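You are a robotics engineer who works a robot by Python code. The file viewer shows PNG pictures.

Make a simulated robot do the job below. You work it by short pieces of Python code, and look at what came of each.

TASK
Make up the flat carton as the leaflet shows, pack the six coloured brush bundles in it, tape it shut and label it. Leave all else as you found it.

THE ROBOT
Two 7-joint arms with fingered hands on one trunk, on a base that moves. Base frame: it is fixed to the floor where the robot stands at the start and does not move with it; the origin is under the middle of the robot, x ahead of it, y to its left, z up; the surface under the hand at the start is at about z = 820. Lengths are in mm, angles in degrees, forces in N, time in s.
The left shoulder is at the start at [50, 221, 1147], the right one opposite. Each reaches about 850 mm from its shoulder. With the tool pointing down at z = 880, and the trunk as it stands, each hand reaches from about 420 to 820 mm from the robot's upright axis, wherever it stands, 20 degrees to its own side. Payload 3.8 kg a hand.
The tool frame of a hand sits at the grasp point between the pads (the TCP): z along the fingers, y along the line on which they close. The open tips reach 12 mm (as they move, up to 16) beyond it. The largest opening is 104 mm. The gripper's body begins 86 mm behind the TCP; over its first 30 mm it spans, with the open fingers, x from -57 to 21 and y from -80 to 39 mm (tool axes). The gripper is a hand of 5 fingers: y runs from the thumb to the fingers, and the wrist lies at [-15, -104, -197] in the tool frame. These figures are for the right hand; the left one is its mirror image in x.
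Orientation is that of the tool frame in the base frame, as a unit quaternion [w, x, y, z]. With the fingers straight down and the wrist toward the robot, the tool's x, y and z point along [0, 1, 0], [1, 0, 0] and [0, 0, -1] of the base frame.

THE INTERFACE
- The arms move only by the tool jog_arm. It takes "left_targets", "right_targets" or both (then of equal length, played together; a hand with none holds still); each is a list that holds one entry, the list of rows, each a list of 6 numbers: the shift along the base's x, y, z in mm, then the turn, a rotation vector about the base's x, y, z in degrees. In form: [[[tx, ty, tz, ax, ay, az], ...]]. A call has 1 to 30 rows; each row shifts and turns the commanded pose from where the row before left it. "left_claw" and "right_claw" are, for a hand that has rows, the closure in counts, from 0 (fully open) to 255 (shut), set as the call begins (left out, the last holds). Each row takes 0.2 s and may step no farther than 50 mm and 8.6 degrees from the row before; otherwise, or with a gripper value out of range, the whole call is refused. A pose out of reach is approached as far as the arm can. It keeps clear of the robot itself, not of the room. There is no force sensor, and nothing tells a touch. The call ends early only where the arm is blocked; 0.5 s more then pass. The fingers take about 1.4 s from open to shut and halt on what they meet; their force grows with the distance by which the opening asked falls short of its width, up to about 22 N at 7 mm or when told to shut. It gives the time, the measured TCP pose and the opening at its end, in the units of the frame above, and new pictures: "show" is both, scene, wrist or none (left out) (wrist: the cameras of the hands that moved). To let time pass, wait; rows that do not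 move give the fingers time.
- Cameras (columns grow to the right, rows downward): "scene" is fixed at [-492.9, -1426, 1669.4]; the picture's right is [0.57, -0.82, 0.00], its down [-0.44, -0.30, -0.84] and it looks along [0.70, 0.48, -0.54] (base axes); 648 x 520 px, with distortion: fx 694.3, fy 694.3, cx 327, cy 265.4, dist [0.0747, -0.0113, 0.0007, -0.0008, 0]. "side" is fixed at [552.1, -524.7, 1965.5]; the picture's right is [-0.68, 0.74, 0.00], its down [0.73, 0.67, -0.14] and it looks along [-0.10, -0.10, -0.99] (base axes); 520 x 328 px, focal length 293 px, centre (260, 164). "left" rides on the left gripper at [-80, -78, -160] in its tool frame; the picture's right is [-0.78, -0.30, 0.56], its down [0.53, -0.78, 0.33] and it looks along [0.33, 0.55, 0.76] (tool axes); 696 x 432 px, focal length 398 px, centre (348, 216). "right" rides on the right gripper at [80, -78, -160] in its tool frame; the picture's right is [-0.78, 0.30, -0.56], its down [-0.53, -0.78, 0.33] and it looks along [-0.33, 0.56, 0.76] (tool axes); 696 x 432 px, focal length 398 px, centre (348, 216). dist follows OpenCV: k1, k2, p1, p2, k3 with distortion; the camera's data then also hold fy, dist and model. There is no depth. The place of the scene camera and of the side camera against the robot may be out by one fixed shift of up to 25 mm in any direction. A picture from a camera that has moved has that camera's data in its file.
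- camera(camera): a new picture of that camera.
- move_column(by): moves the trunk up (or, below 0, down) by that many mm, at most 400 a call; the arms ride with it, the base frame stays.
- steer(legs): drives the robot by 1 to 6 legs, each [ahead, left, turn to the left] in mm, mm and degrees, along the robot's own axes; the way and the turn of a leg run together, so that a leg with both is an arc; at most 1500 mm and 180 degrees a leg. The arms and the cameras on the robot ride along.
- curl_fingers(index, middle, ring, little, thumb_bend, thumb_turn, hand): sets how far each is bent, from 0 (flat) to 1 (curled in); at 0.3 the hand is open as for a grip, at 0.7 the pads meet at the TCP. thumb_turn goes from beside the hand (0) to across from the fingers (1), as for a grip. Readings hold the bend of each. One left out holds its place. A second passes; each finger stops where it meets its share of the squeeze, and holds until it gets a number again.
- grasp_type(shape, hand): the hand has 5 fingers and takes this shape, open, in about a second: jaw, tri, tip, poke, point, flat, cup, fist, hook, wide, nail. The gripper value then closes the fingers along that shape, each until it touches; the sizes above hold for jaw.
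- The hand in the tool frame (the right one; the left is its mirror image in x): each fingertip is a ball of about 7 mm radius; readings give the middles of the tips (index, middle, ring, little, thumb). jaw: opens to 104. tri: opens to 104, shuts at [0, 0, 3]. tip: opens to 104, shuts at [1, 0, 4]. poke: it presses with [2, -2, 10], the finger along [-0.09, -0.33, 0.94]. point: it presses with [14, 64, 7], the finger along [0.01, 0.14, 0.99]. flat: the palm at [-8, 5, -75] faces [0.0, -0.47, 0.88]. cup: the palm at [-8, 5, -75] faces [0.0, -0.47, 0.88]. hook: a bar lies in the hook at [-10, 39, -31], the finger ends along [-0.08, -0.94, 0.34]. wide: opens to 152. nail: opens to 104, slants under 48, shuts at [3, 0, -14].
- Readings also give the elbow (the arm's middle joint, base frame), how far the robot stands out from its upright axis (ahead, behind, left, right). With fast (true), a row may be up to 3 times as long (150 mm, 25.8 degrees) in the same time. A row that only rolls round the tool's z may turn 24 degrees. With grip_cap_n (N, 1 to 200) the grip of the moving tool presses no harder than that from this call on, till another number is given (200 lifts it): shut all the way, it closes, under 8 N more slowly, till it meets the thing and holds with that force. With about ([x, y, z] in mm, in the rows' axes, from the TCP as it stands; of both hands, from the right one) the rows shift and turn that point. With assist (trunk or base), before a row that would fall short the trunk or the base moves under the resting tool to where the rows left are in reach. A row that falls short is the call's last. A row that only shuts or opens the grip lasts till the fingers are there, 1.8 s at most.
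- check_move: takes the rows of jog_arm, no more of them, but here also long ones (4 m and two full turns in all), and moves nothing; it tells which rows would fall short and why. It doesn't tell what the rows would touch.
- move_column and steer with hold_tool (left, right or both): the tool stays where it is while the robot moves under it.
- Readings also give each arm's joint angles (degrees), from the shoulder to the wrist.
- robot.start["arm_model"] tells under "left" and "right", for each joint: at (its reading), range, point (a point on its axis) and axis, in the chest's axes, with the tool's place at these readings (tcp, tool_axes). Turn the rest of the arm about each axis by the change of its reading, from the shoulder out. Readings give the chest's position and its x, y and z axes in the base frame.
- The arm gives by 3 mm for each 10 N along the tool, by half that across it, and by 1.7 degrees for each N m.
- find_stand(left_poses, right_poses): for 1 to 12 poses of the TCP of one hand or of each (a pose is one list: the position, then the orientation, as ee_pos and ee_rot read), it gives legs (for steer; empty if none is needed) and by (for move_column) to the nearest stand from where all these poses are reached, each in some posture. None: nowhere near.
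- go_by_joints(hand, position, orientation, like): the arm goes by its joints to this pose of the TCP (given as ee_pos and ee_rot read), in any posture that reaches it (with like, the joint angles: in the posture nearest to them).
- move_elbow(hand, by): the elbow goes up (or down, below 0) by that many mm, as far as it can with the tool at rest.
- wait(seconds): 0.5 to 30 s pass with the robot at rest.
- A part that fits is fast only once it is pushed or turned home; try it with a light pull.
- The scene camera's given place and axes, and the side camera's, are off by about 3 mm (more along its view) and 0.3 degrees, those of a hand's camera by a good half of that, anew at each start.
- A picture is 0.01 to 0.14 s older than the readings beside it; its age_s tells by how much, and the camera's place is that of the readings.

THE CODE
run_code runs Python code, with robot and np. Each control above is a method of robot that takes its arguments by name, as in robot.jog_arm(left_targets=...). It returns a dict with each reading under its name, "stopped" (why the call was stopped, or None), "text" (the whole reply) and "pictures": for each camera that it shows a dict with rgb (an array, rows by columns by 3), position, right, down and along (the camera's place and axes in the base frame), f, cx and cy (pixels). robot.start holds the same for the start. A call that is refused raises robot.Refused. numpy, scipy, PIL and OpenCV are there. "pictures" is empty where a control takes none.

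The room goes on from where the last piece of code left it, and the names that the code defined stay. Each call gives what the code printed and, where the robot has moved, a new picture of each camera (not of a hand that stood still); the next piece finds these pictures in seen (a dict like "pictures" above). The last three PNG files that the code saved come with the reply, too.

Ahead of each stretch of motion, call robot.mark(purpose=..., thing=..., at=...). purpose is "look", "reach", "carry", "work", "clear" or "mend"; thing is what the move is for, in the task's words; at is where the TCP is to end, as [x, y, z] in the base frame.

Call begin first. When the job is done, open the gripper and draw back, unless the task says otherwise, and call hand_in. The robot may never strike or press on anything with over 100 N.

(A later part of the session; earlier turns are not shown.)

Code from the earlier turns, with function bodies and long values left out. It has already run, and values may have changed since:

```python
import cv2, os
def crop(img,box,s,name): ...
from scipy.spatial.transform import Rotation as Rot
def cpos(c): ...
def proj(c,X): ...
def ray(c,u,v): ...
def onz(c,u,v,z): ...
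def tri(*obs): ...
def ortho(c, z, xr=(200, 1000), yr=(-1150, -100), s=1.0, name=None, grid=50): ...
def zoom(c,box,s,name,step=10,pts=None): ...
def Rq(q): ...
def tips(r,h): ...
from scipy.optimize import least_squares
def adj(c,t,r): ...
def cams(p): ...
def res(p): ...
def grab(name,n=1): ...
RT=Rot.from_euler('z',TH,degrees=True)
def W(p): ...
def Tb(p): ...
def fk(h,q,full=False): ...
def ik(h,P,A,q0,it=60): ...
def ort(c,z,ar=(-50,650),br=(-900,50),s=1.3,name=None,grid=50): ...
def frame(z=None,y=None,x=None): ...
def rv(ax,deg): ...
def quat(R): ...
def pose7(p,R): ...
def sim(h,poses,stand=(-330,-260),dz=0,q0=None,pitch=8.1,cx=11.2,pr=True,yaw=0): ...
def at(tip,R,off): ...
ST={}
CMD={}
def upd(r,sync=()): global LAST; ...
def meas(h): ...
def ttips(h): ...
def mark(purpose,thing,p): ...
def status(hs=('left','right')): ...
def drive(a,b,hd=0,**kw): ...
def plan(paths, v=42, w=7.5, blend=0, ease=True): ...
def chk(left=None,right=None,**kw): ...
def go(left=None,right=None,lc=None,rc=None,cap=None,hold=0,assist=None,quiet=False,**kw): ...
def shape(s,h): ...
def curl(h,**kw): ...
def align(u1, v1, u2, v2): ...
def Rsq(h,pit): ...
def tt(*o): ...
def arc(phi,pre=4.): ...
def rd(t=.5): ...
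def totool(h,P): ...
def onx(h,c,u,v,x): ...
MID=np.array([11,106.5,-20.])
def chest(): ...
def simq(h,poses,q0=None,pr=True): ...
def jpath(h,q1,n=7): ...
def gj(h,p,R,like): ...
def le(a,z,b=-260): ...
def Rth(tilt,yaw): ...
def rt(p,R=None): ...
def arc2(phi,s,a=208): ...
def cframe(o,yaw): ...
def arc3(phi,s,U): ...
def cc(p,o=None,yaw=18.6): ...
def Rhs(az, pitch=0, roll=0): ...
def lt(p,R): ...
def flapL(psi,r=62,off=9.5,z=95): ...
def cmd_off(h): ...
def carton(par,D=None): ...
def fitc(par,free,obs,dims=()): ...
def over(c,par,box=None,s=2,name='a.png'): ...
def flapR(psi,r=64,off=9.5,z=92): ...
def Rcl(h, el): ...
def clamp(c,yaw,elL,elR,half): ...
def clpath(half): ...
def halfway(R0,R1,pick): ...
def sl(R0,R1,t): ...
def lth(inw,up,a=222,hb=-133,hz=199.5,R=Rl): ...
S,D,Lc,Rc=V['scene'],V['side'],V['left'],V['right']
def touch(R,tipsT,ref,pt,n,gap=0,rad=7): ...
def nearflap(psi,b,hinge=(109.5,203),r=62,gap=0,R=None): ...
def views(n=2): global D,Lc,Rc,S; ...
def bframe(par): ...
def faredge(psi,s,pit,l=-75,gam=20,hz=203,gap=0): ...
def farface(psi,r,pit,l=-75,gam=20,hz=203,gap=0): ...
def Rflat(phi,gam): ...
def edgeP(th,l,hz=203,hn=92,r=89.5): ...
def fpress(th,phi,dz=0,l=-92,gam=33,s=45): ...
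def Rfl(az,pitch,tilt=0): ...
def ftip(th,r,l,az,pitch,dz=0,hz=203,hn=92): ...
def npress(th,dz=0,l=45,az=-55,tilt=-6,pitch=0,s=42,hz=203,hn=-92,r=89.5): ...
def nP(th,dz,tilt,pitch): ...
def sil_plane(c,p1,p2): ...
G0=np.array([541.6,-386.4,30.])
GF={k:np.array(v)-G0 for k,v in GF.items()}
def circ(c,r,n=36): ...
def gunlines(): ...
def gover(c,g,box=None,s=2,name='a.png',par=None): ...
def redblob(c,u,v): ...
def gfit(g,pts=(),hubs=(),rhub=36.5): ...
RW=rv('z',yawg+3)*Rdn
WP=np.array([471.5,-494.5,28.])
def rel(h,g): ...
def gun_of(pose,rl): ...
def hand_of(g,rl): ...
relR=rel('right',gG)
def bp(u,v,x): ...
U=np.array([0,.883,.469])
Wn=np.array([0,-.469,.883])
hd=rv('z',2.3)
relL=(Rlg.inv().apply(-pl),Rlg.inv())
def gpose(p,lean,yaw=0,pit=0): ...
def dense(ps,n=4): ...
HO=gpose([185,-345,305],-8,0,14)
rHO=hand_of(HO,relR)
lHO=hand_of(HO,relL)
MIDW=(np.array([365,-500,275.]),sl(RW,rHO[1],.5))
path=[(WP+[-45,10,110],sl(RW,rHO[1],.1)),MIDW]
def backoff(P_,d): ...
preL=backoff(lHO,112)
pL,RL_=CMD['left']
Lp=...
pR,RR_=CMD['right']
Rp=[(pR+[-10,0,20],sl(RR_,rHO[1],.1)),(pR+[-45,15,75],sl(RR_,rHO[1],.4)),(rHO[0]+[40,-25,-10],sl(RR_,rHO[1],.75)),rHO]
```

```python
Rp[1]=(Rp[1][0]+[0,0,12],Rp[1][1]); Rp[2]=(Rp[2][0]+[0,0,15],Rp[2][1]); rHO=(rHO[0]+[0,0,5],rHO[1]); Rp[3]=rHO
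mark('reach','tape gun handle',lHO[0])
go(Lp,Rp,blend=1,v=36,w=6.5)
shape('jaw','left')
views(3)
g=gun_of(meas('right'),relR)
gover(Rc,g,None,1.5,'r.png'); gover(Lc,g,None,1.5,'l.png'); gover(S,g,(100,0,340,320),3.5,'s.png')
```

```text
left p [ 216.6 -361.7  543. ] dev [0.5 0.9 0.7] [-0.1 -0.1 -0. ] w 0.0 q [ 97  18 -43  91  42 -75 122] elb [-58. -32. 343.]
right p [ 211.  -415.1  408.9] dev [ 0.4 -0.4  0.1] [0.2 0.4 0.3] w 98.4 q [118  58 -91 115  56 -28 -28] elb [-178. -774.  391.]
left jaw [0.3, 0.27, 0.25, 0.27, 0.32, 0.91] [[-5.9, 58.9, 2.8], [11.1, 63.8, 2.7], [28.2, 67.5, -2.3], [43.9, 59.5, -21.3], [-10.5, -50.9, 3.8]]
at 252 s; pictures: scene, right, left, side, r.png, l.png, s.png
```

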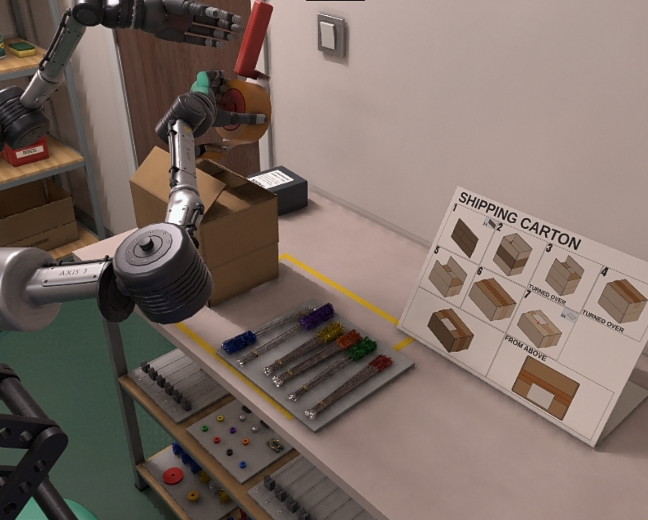

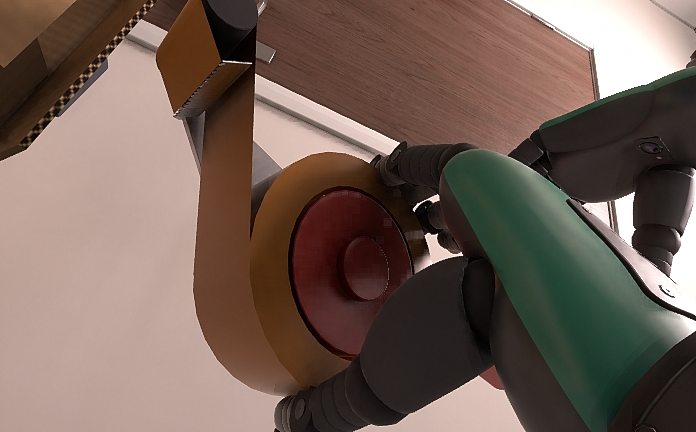

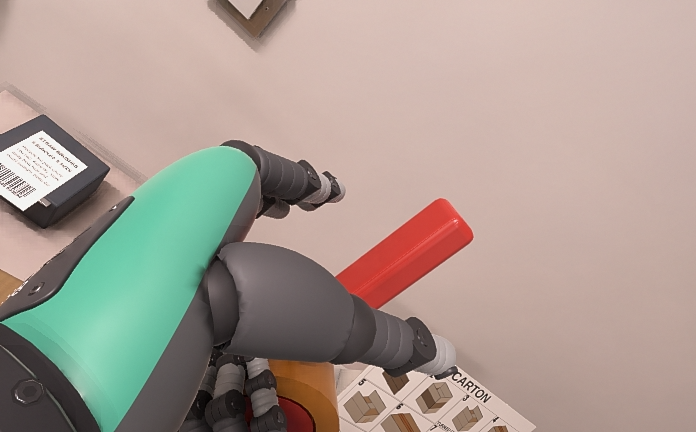

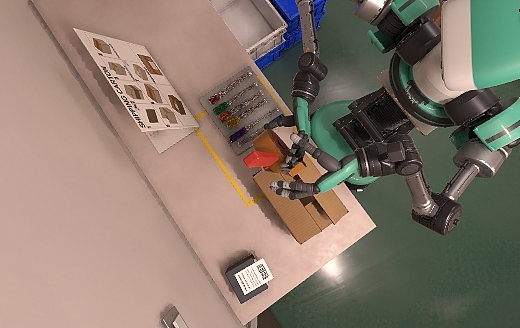

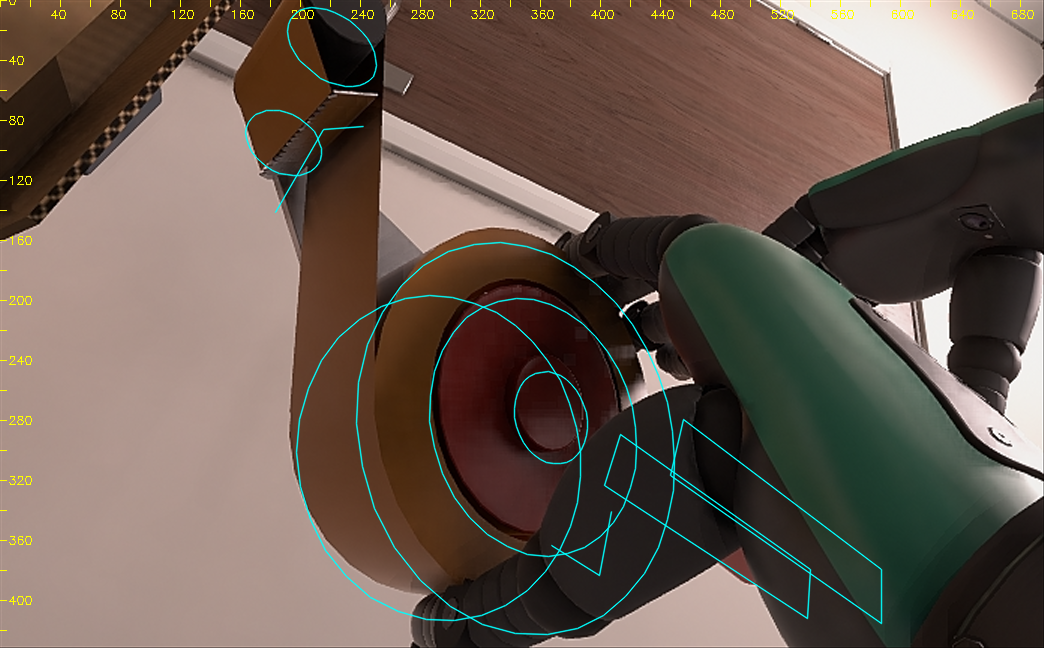

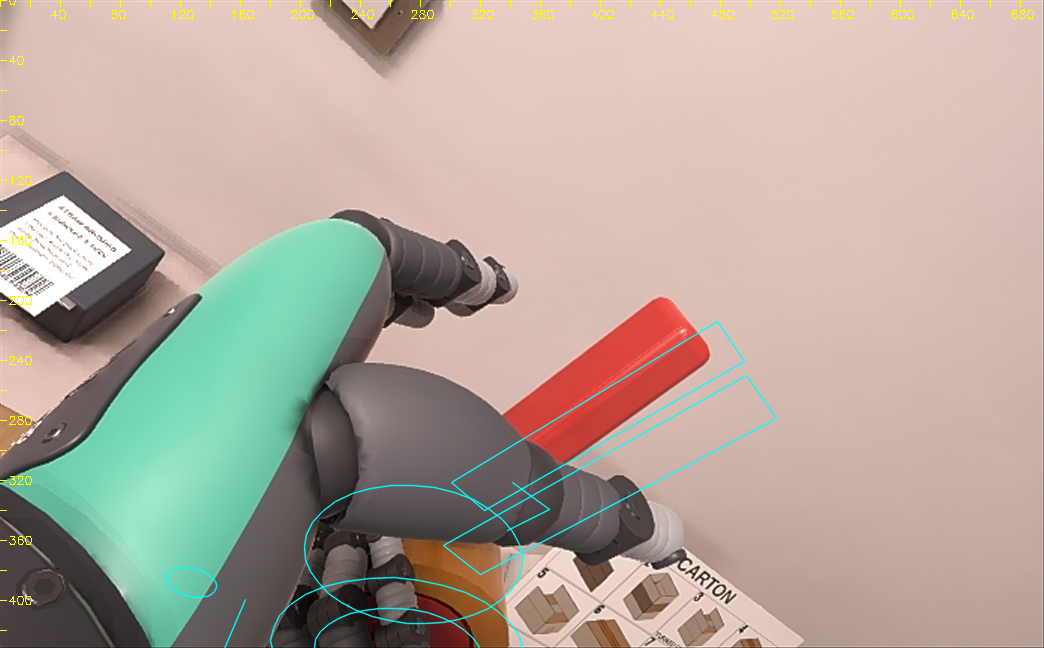

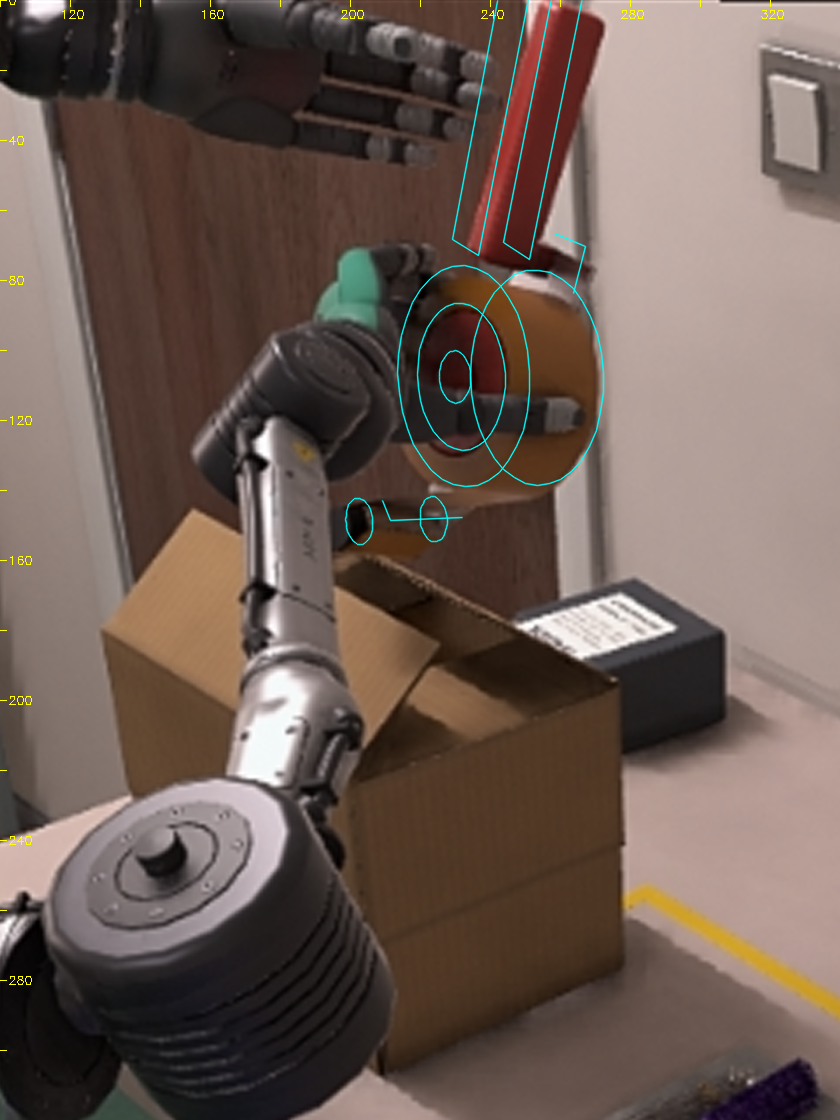

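```python
GF['hend']=np.array([517.7,-683,31])-G0
zoom(D,(230,130,330,210),9,'d.png')
pts=[('btop',Rc,220,61),('broot',Rc,251,63),('bbot',Rc,174,116),('knob',Rc,366,268),('plate',S,269,77),('hend',S,263,3),('hend',Lc,456,216)]
gH=gfit(g,pts); print(gH[0],np.degrees((gH[1]*g[1].inv()).as_rotvec()))
gover(Lc,gH,None,1.5,'l.png'); gover(S,gH,(180,0,300,180),5,'s.png'); gover(D,gH,(230,130,330,210),9,'d.png')
lHO=hand_of(gH,relL); print(lHO[0]); simq('left',[lHO]); 
```

```text
rms 1.34
[ 166.5 -346.   307.2] [-1.9  8.8  1. ]
[ 282.3 -453.7  509.8]
l [ 282. -454.  510.] q [103  -1 -48  61  41 -68 122] err 0 0 elb [ -54. -125.  377.] wr [ 108. -330.  577.]
at 252 s; pictures: l.png, s.png, d.png
```

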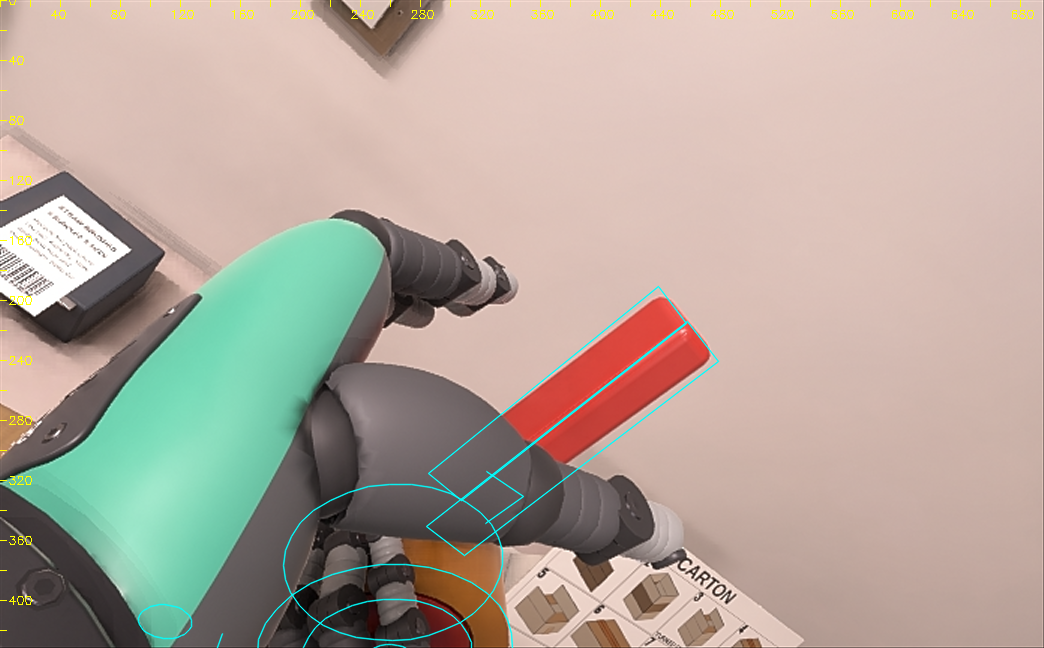

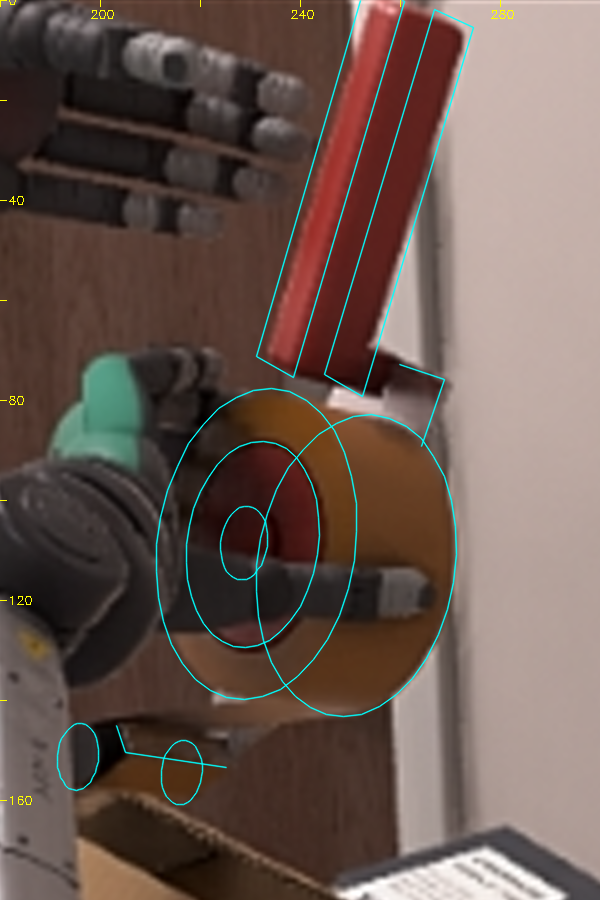

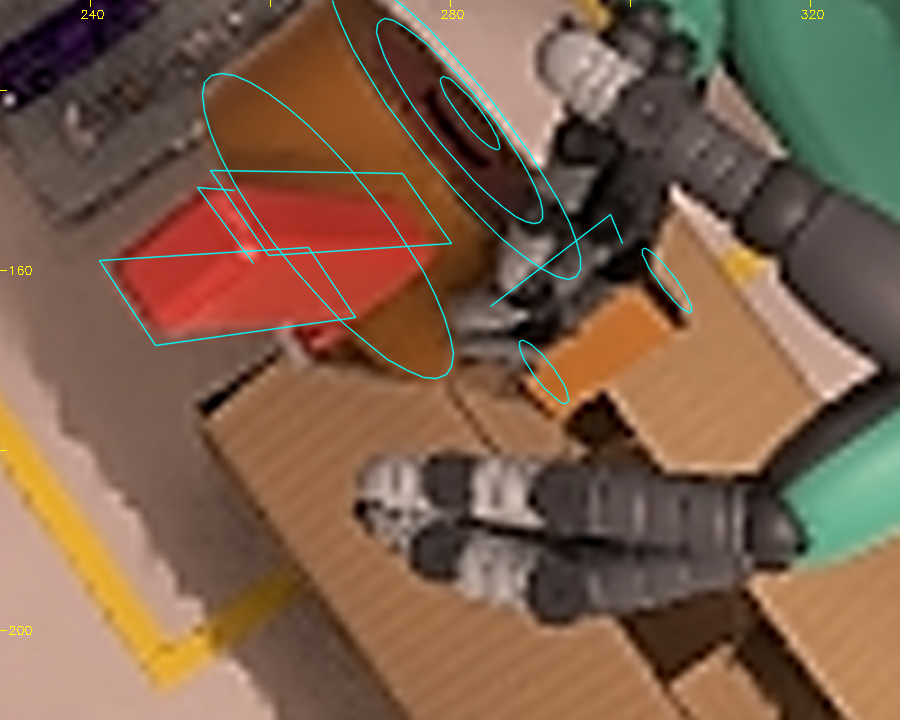

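```python
mark('reach','tape gun handle',lHO[0])
go(left=[backoff(lHO,60),lHO],v=30,blend=.7)
LgA=grab('left',2)
curl('left',index=1,middle=1,ring=1,little=1)
rd(); print(ST['left_bend'],ST['left_fingertips'])
views(3); status()
gover(Lc,gH,None,1.5,'l.png'); zoom(S,(150,0,300,180),5,'s.png'); zoom(D,(230,120,340,210),9,'d.png')
```

```text
left p [ 281.9 -451.3  512.1] dev [-0.4  2.4  2.3] [ 0.2 -0.2 -0.3] w 100.8 q [104   0 -48  61  42 -68 122] elb [ -52. -123.  381.]
left [0.57, 0.66, 0.63, 0.35, 0.34, 0.98] [[-8.7, 17.7, 6.9], [10.0, 17.6, -0.7], [29.1, 17.0, 1.4], [45.2, 52.1, -16.9], [0.3, -60.4, 0.8]]
[0.66, 0.76, 0.74, 0.38, 0.34, 0.98] [[-6.6, 4.8, 5.4], [10.1, -0.4, -10.7], [26.6, -2.4, -7.6], [45.3, 50.7, -14.7], [0.3, -60.4, 0.8]]
left p [ 282.3 -451.2  512.1] dev [0.  2.5 2.3] [ 0.2 -0.1 -0.4] w 50.5 q [104   0 -48  61  42 -68 122] elb [ -52. -123.  381.]
right p [ 209.  -416.5  408.5] dev [-1.6 -1.8 -0.3] [ 0.2 -0.2 -0.1] w 99.7 q [118  58 -90 115  55 -28 -28] elb [-178. -775.  390.]
at 256 s; pictures: scene, left, side, l.png, s.png, d.png
```

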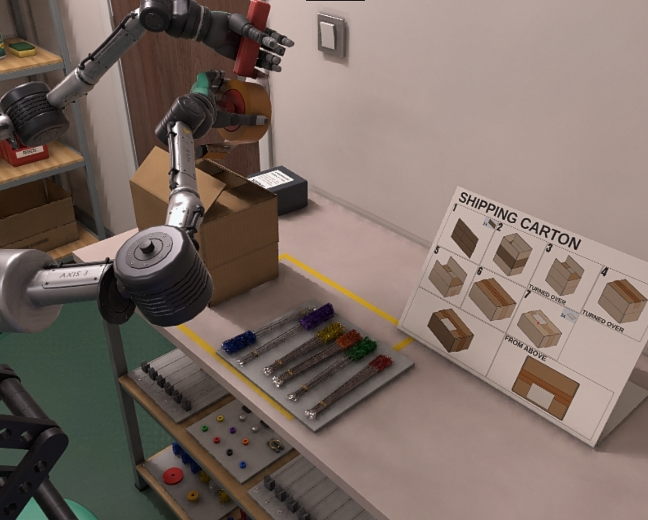

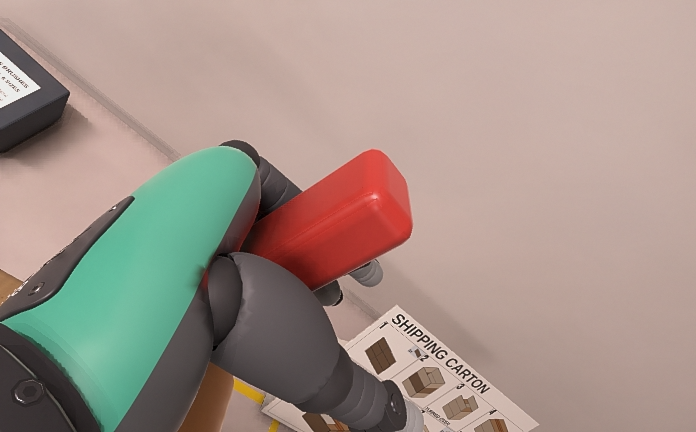

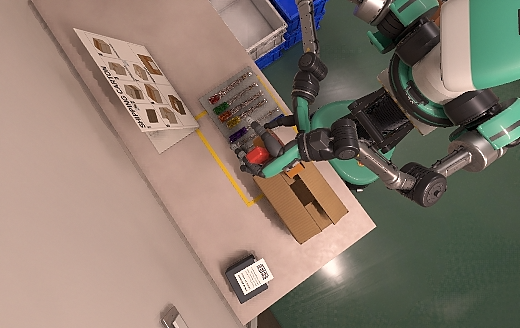

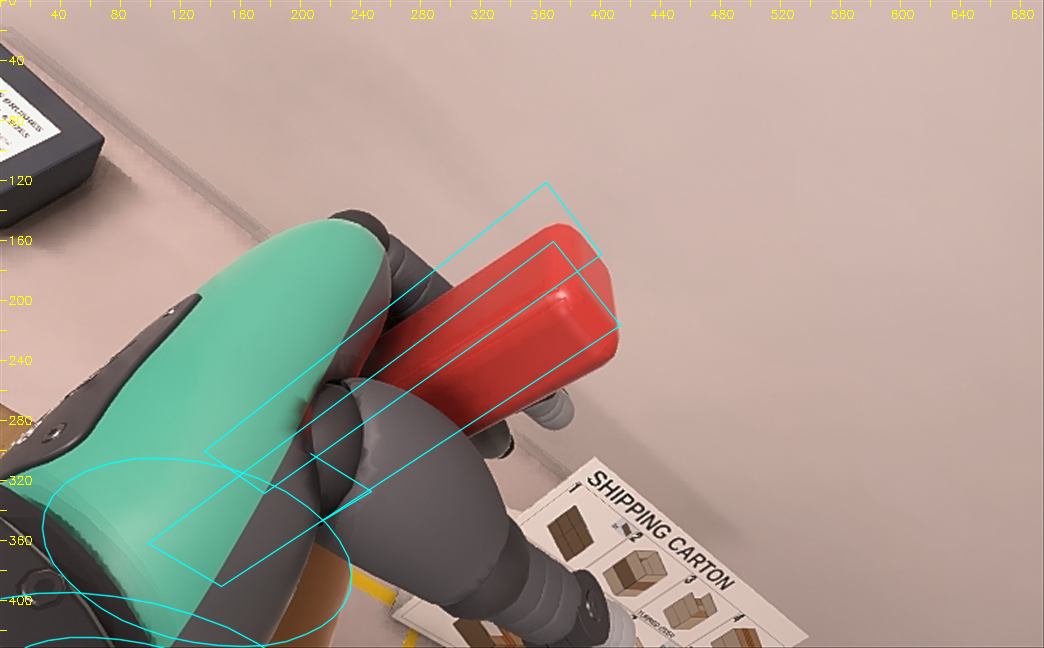

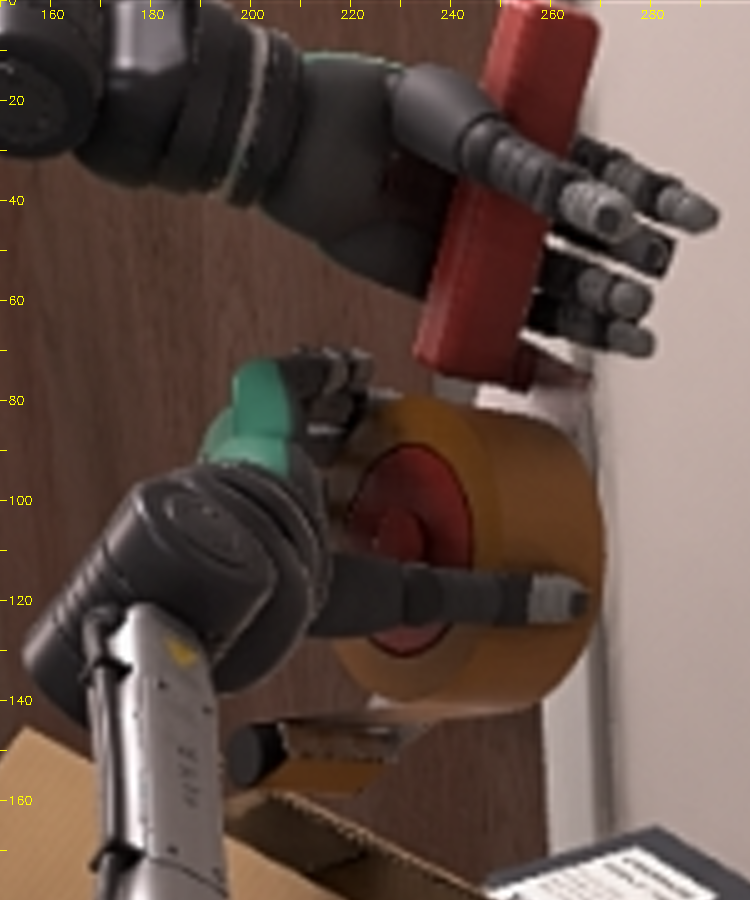

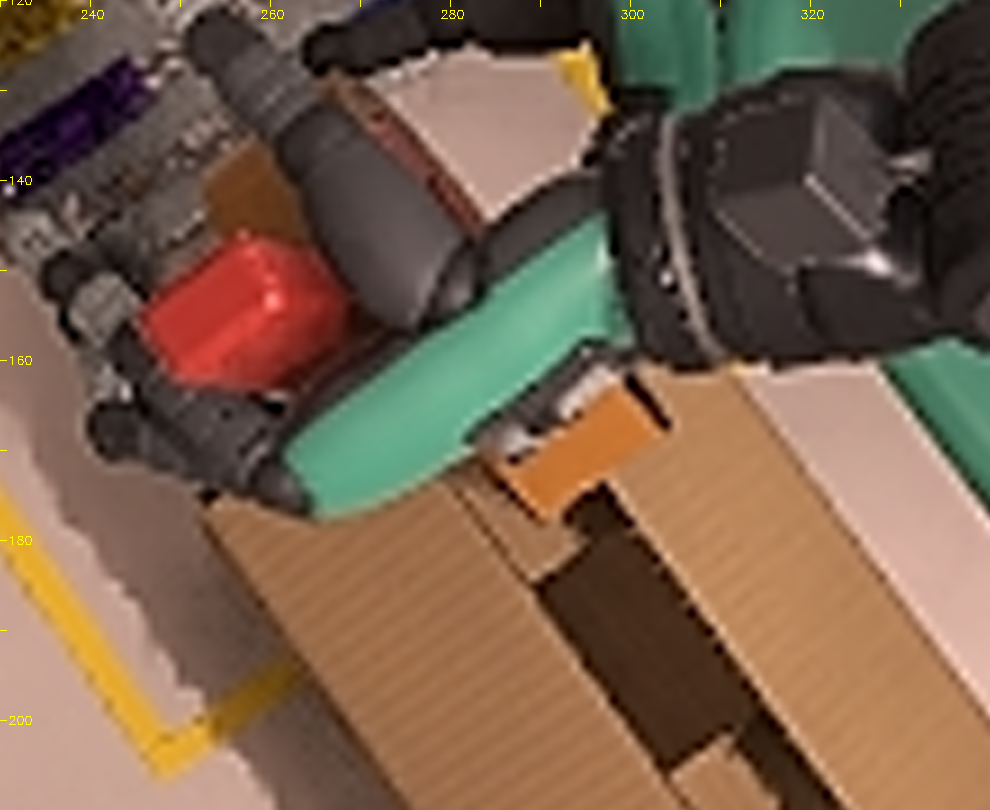

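```python
for i in range(2):
    upd(robot.wait(seconds=1)); print(ST['left_bend'],ST['left_fingertips'])
views(3); status()
zoom(Lc,(100,100,500,432),2.5,'l.png'); zoom(S,(150,0,300,180),5,'s.png'); zoom(D,(230,120,340,210),9,'d.png')
```

```text
[0.73, 0.91, 0.87, 0.42, 0.34, 0.98] [[-5.0, -6.3, 1.5], [9.9, -19.3, -39.3], [24.9, -25.8, -35.1], [44.9, 45.9, -12.8], [0.3, -60.4, 0.8]]
[0.75, 0.95, 0.88, 0.45, 0.34, 0.98] [[-3.5, -12.5, -2.5], [10.2, -14.0, -49.1], [22.6, -20.0, -38.0], [45.6, 41.6, -12.0], [0.3, -60.4, 0.8]]
left p [ 282.6 -451.3  512.3] dev [0.3 2.4 2.5] [ 0.  -0.4 -0.8] w 33.1 q [104   0 -47  61  42 -68 121] elb [ -57. -122.  374.]
right p [ 208.8 -417.5  409.1] dev [-1.8 -2.8  0.3] [ 0.3 -0.2  0.4] w 100.5 q [118  59 -90 115  55 -28 -28] elb [-182. -775.  388.]
at 258 s; pictures: scene, left, side, l.png, s.png, d.png
```

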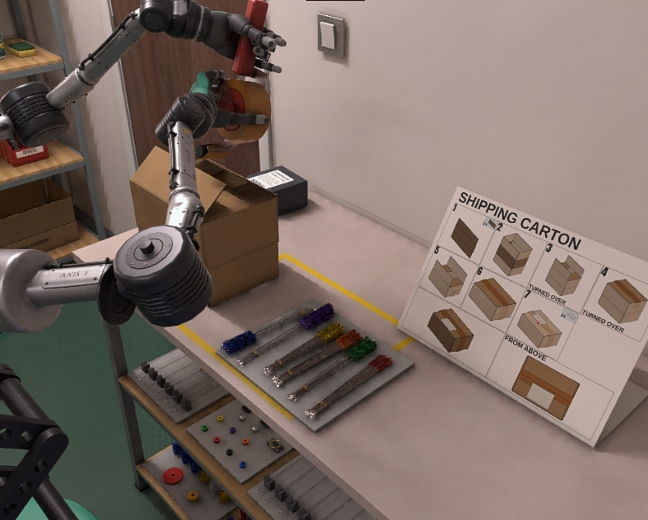

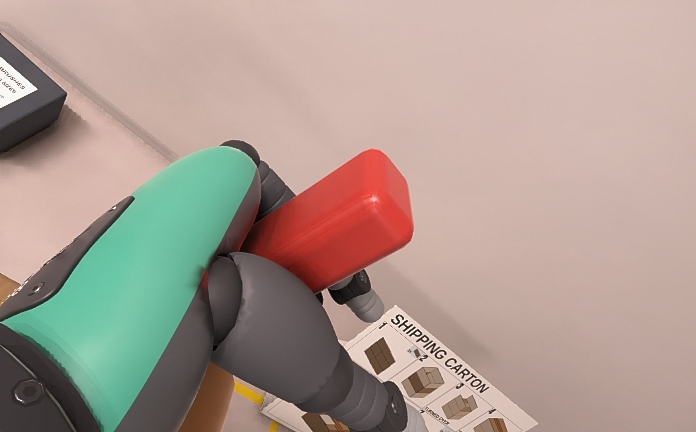

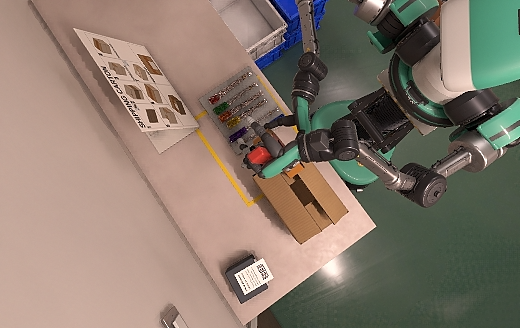

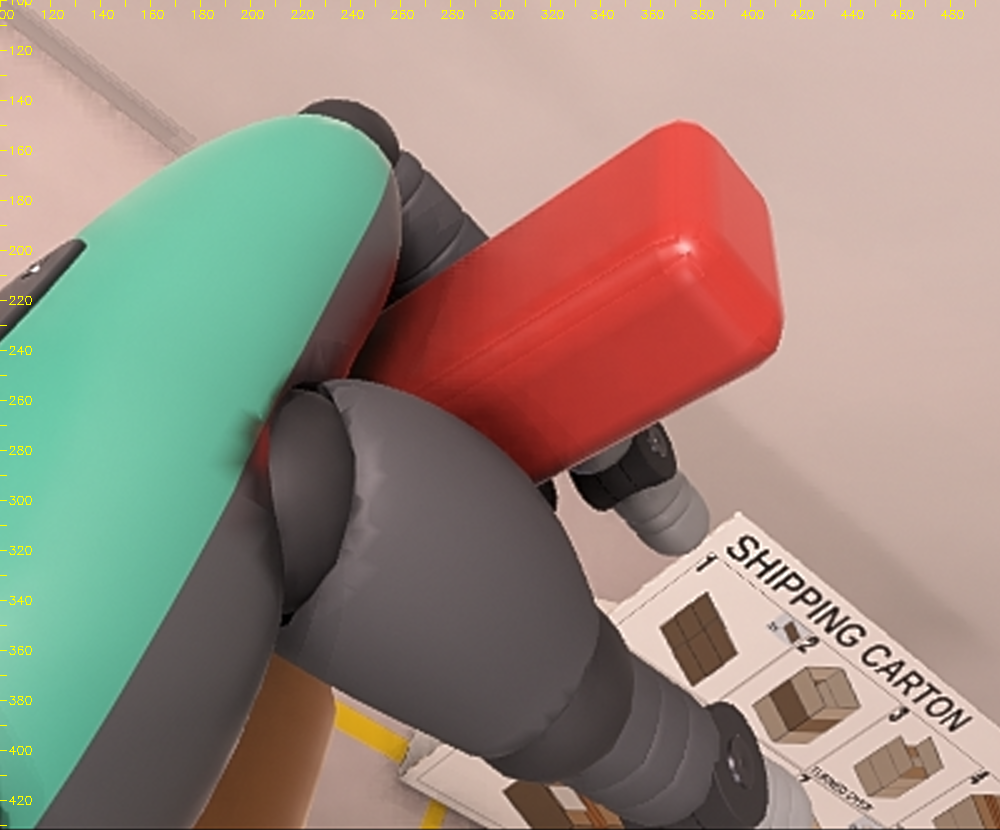

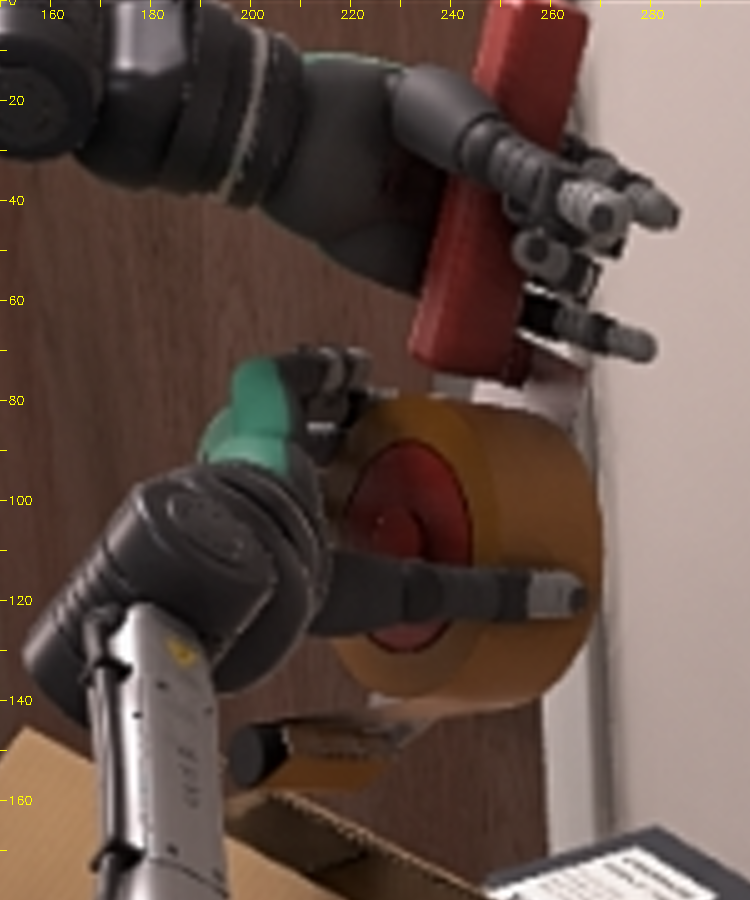

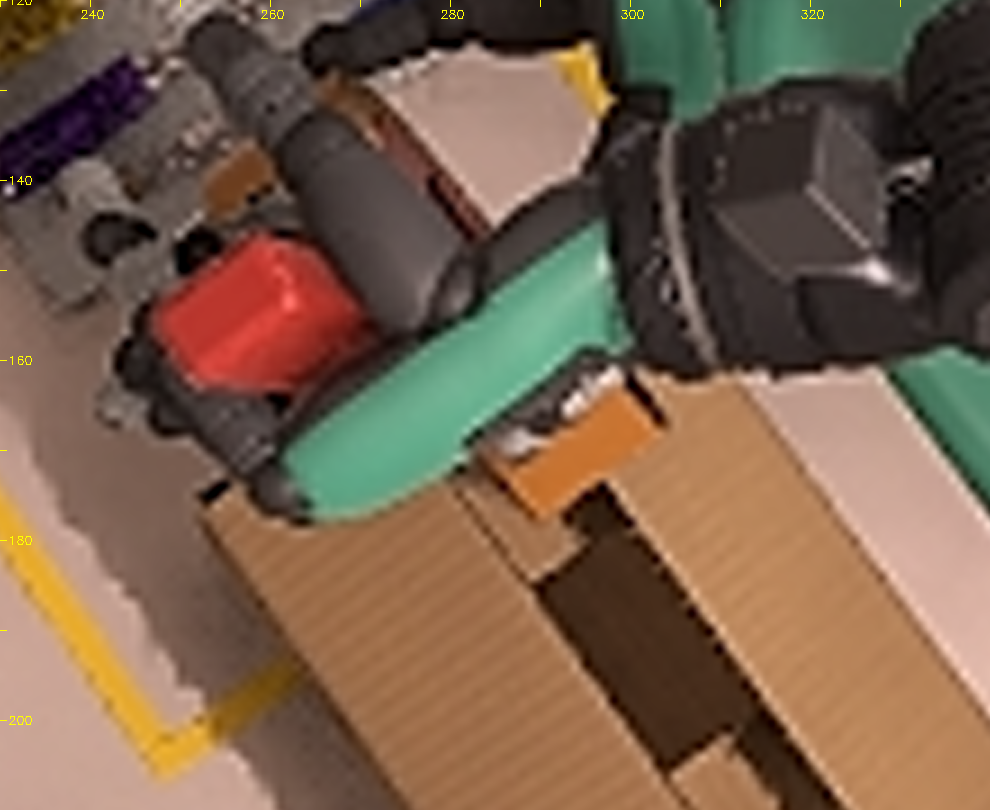

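```python
def hpt(b,da,z): return np.array([513.2+(-570-b)*.04+da,b,z])-G0
def hmask(c,u,v):
    im=c['rgb'].astype(float); m=((im[...,0]>1.75*im[...,1])&(im[...,0]>60)&(im[...,2]>.7*im[...,1])).astype(np.uint8)
    n,lab=cv2.connectedComponents(m); return (lab==lab[int(v),int(u)]).astype(np.uint8)
from scipy.optimize import minimize_scalar
def hsdf(X):  # rounded handle, gun frame
    c=hpt(-617,0,31); L=hd.inv().apply(X-c); q=np.abs(L)-np.array([11.5,66,16.5])+5
    return np.linalg.norm(np.maximum(q,0),axis=-1)+np.minimum(q.max(-1),0)-5
def gfit2(g,pts=(),sil=(),w=1.,reg=.02):
    def mk(x): return (g[0]+x[:3],Rot.from_rotvec(x[3:]/100)*g[1])
    pre=[]
    for c,uvs in sil: pre.append((Tb(cpos(c)),RT.inv().apply(np.array([ray(c,*q)/np.linalg.norm(ray(c,*q)) for q in uvs]))))
    def res(x):
        p,R=mk(x); r=[]
        for n,c,u,v in pts:
            X=W(p+R.apply(GF[n])); r+=list((proj(c,X)-[u,v])*np.linalg.norm(X-cpos(c))/c['f'])
        for o,d in pre:
            ol=R.inv().apply(o-p); dl=R.inv().apply(d); t0=np.linalg.norm(hpt(-640,0,31)-ol); ts=t0+np.linspace(-90,90,181)
            X=ol+dl[:,None,:]*ts[None,:,None]; r+=list(w*hsdf(X.reshape(-1,3)).reshape(len(d),-1).min(1))
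        return np.r_[r,x*reg]
    s=least_squares(res,np.zeros(6),loss='soft_l1',f_scale=1.5,diff_step=None,x_scale=1); print('rms',np.sqrt(np.mean(s.fun**2)).round(2)); return mk(s.x)
zoom(Rc,(130,0,450,320),3,'r.png')
silL=[(255,225),(296,196),(335,169),(360,152),(373,148),(386,155),(405,180),(413,220),(410,239),(390,251),(345,275),(315,292)]
gH2=gfit2(gH,[('plate',S,267.5,77)],[(Lc,silL),(S,[(248,3),(242,30),(234.5,60),(232.5,70),(267,6),(262,28),(254,64)])])
rl=rel('left',gH2)
for b in(-570,-607,-640): print(b,(rl[0]+rl[1].apply(hpt(b,0,31))).round(1))
print(np.degrees((rl[1]*relL[1].inv()).as_rotvec()))
gover(Lc,gH2,(100,100,500,432),2.5,'l.png'); gover(Rc,gH2,(130,0,450,320),3,'r.png')
```

```text
rms 1.17
-570 [ 57.8  -0.1 -61.4]
-607 [ 20.9  -3.1 -62.3]
-640 [-12.   -5.8 -63.2]
[ 4.8 -1.3  4.7]
at 258 s; pictures: l.png, r.png
```

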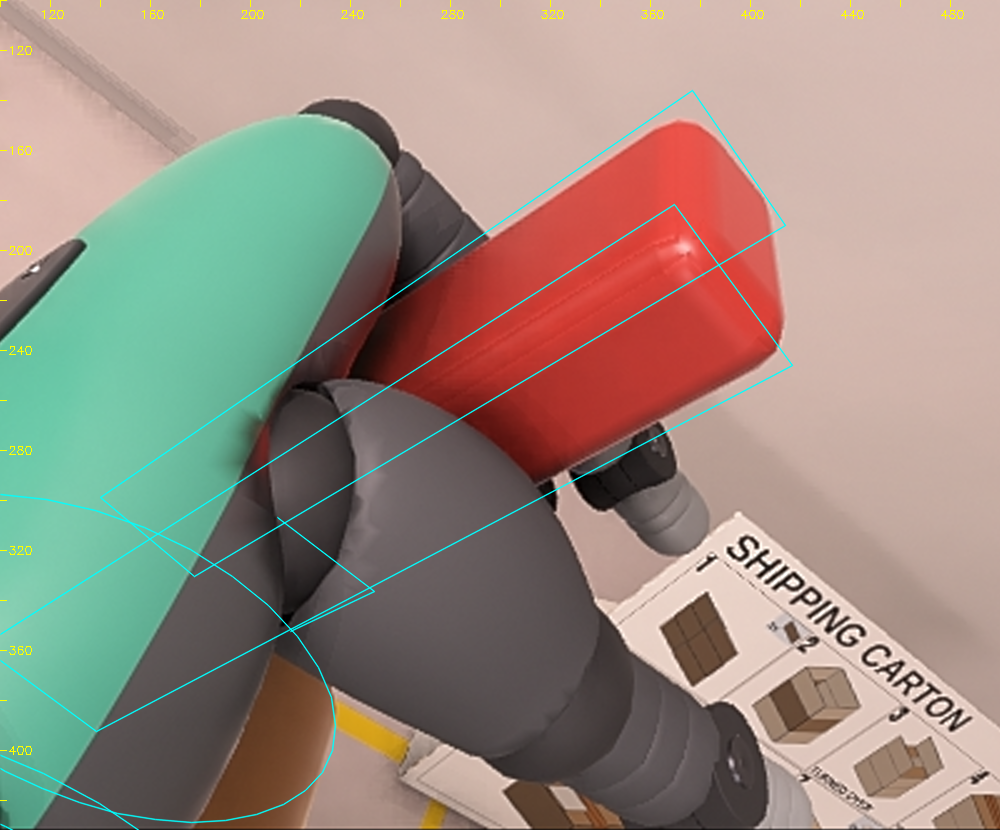

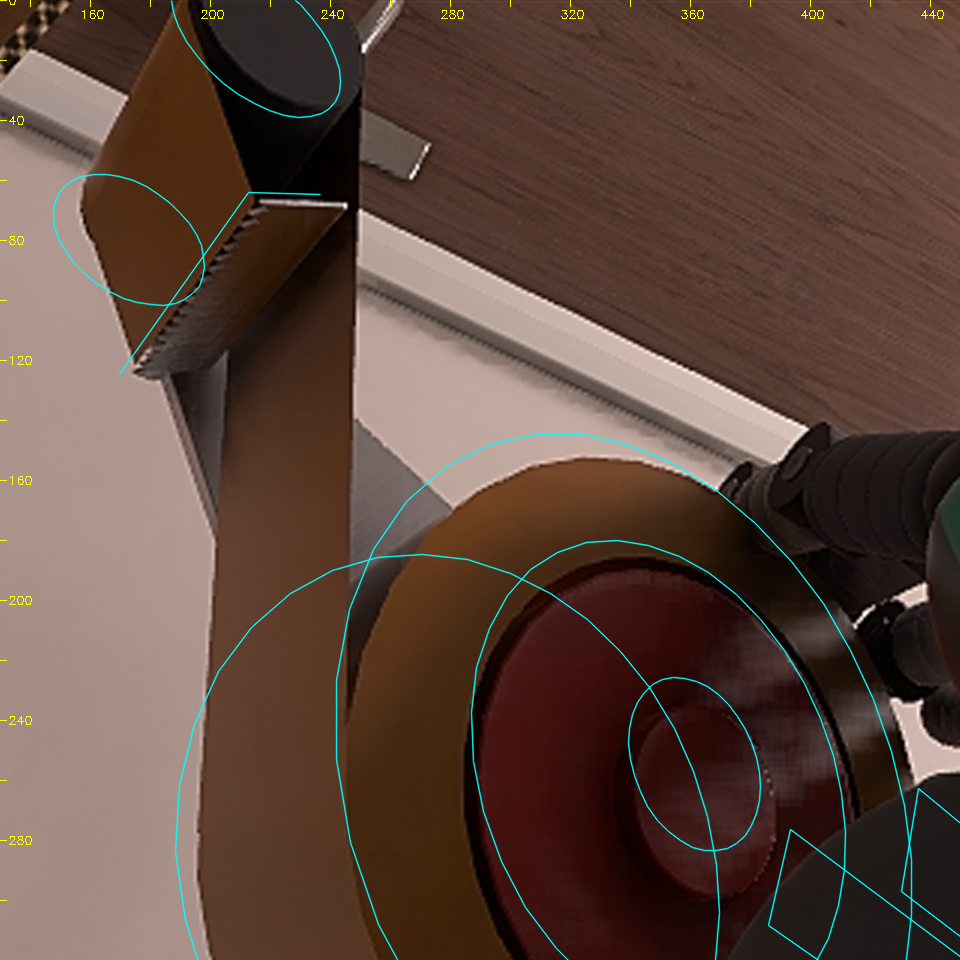

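```python
mark('mend','tape gun handle',CMD['left'][0])
curl('left',index=.62,middle=.8,ring=.76,little=.36)
p,R=CMD['left']; piv=p+R.apply([-6,-5,-62]); R2=R*Rot.from_rotvec(np.radians(11)*Wn)
p2=piv+R.apply(U*8)-R2.apply([-6,-5,-62])
go(left=[((p+p2)/2-R.apply(Wn*4),sl(R,R2,.5)),(p2-R.apply(Wn*1),R2)],v=10,w=5)
curl('left',index=1,middle=1,ring=1,little=1)
for i in range(3):
    upd(robot.wait(seconds=1)); print(ST['left_bend'],ST['left_fingertips'])
views(3); status()
zoom(Lc,(100,100,500,432),2.5,'l.png'); zoom(S,(150,0,300,180),5,'s.png'); zoom(D,(230,120,340,210),9,'d.png')
```

```text
left [0.63, 0.85, 0.78, 0.41, 0.29, 0.97] [[-5.9, 12.2, 6.1], [10.0, -12.3, -28.3], [25.3, -9.3, -15.4], [47.0, 45.2, -12.7], [-0.3, -60.2, 1.0]]
left p [ 291.2 -453.5  511.9] dev [-1.5 -0.5 -0.6] [ 0.1 -0.1 -0.2] w 61.9 q [100   2 -50  67  34 -59 123] elb [ -54. -112.  352.]
left [0.78, 0.91, 0.88, 0.66, 0.33, 0.98] [[-4.6, -13.9, -8.5], [9.3, -19.8, -39.3], [22.9, -25.2, -36.6], [42.8, 12.0, -10.7], [-0.3, -60.2, 1.0]]
[0.78, 0.96, 0.93, 0.8, 0.34, 0.98] [[-4.6, -13.9, -8.5], [8.8, -13.5, -49.9], [22.9, -21.1, -49.8], [31.5, -16.3, -23.1], [-0.3, -60.2, 1.0]]
[0.8, 0.98, 0.97, 0.8, 0.35, 0.99] [[-2.7, -19.4, -12.1], [9.2, -10.3, -55.1], [23.6, -15.2, -56.9], [32.6, -15.9, -23.1], [0.0, -59.0, 1.1]]
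[0.8, 0.99, 0.97, 0.8, 0.36, 0.98] [[-2.9, -18.4, -10.8], [9.2, -10.3, -55.1], [24.9, -14.6, -58.0], [32.6, -15.9, -23.1], [0.0, -59.0, 1.1]]
left p [ 291.  -454.   511.3] dev [-1.7 -1.  -1.2] [ 0.1 -0.1 -0.6] w 27.5 q [ 99   2 -50  67  34 -59 122] elb [ -48. -107.  356.]
right p [ 209.8 -415.7  408.9] dev [-0.8 -1.   0.1] [-0.   0.4  0.4] w 100.3 q [118  58 -90 115  56 -28 -28] elb [-180. -776.  392.]
at 264 s; pictures: scene, left, side, l.png, s.png, d.png
```

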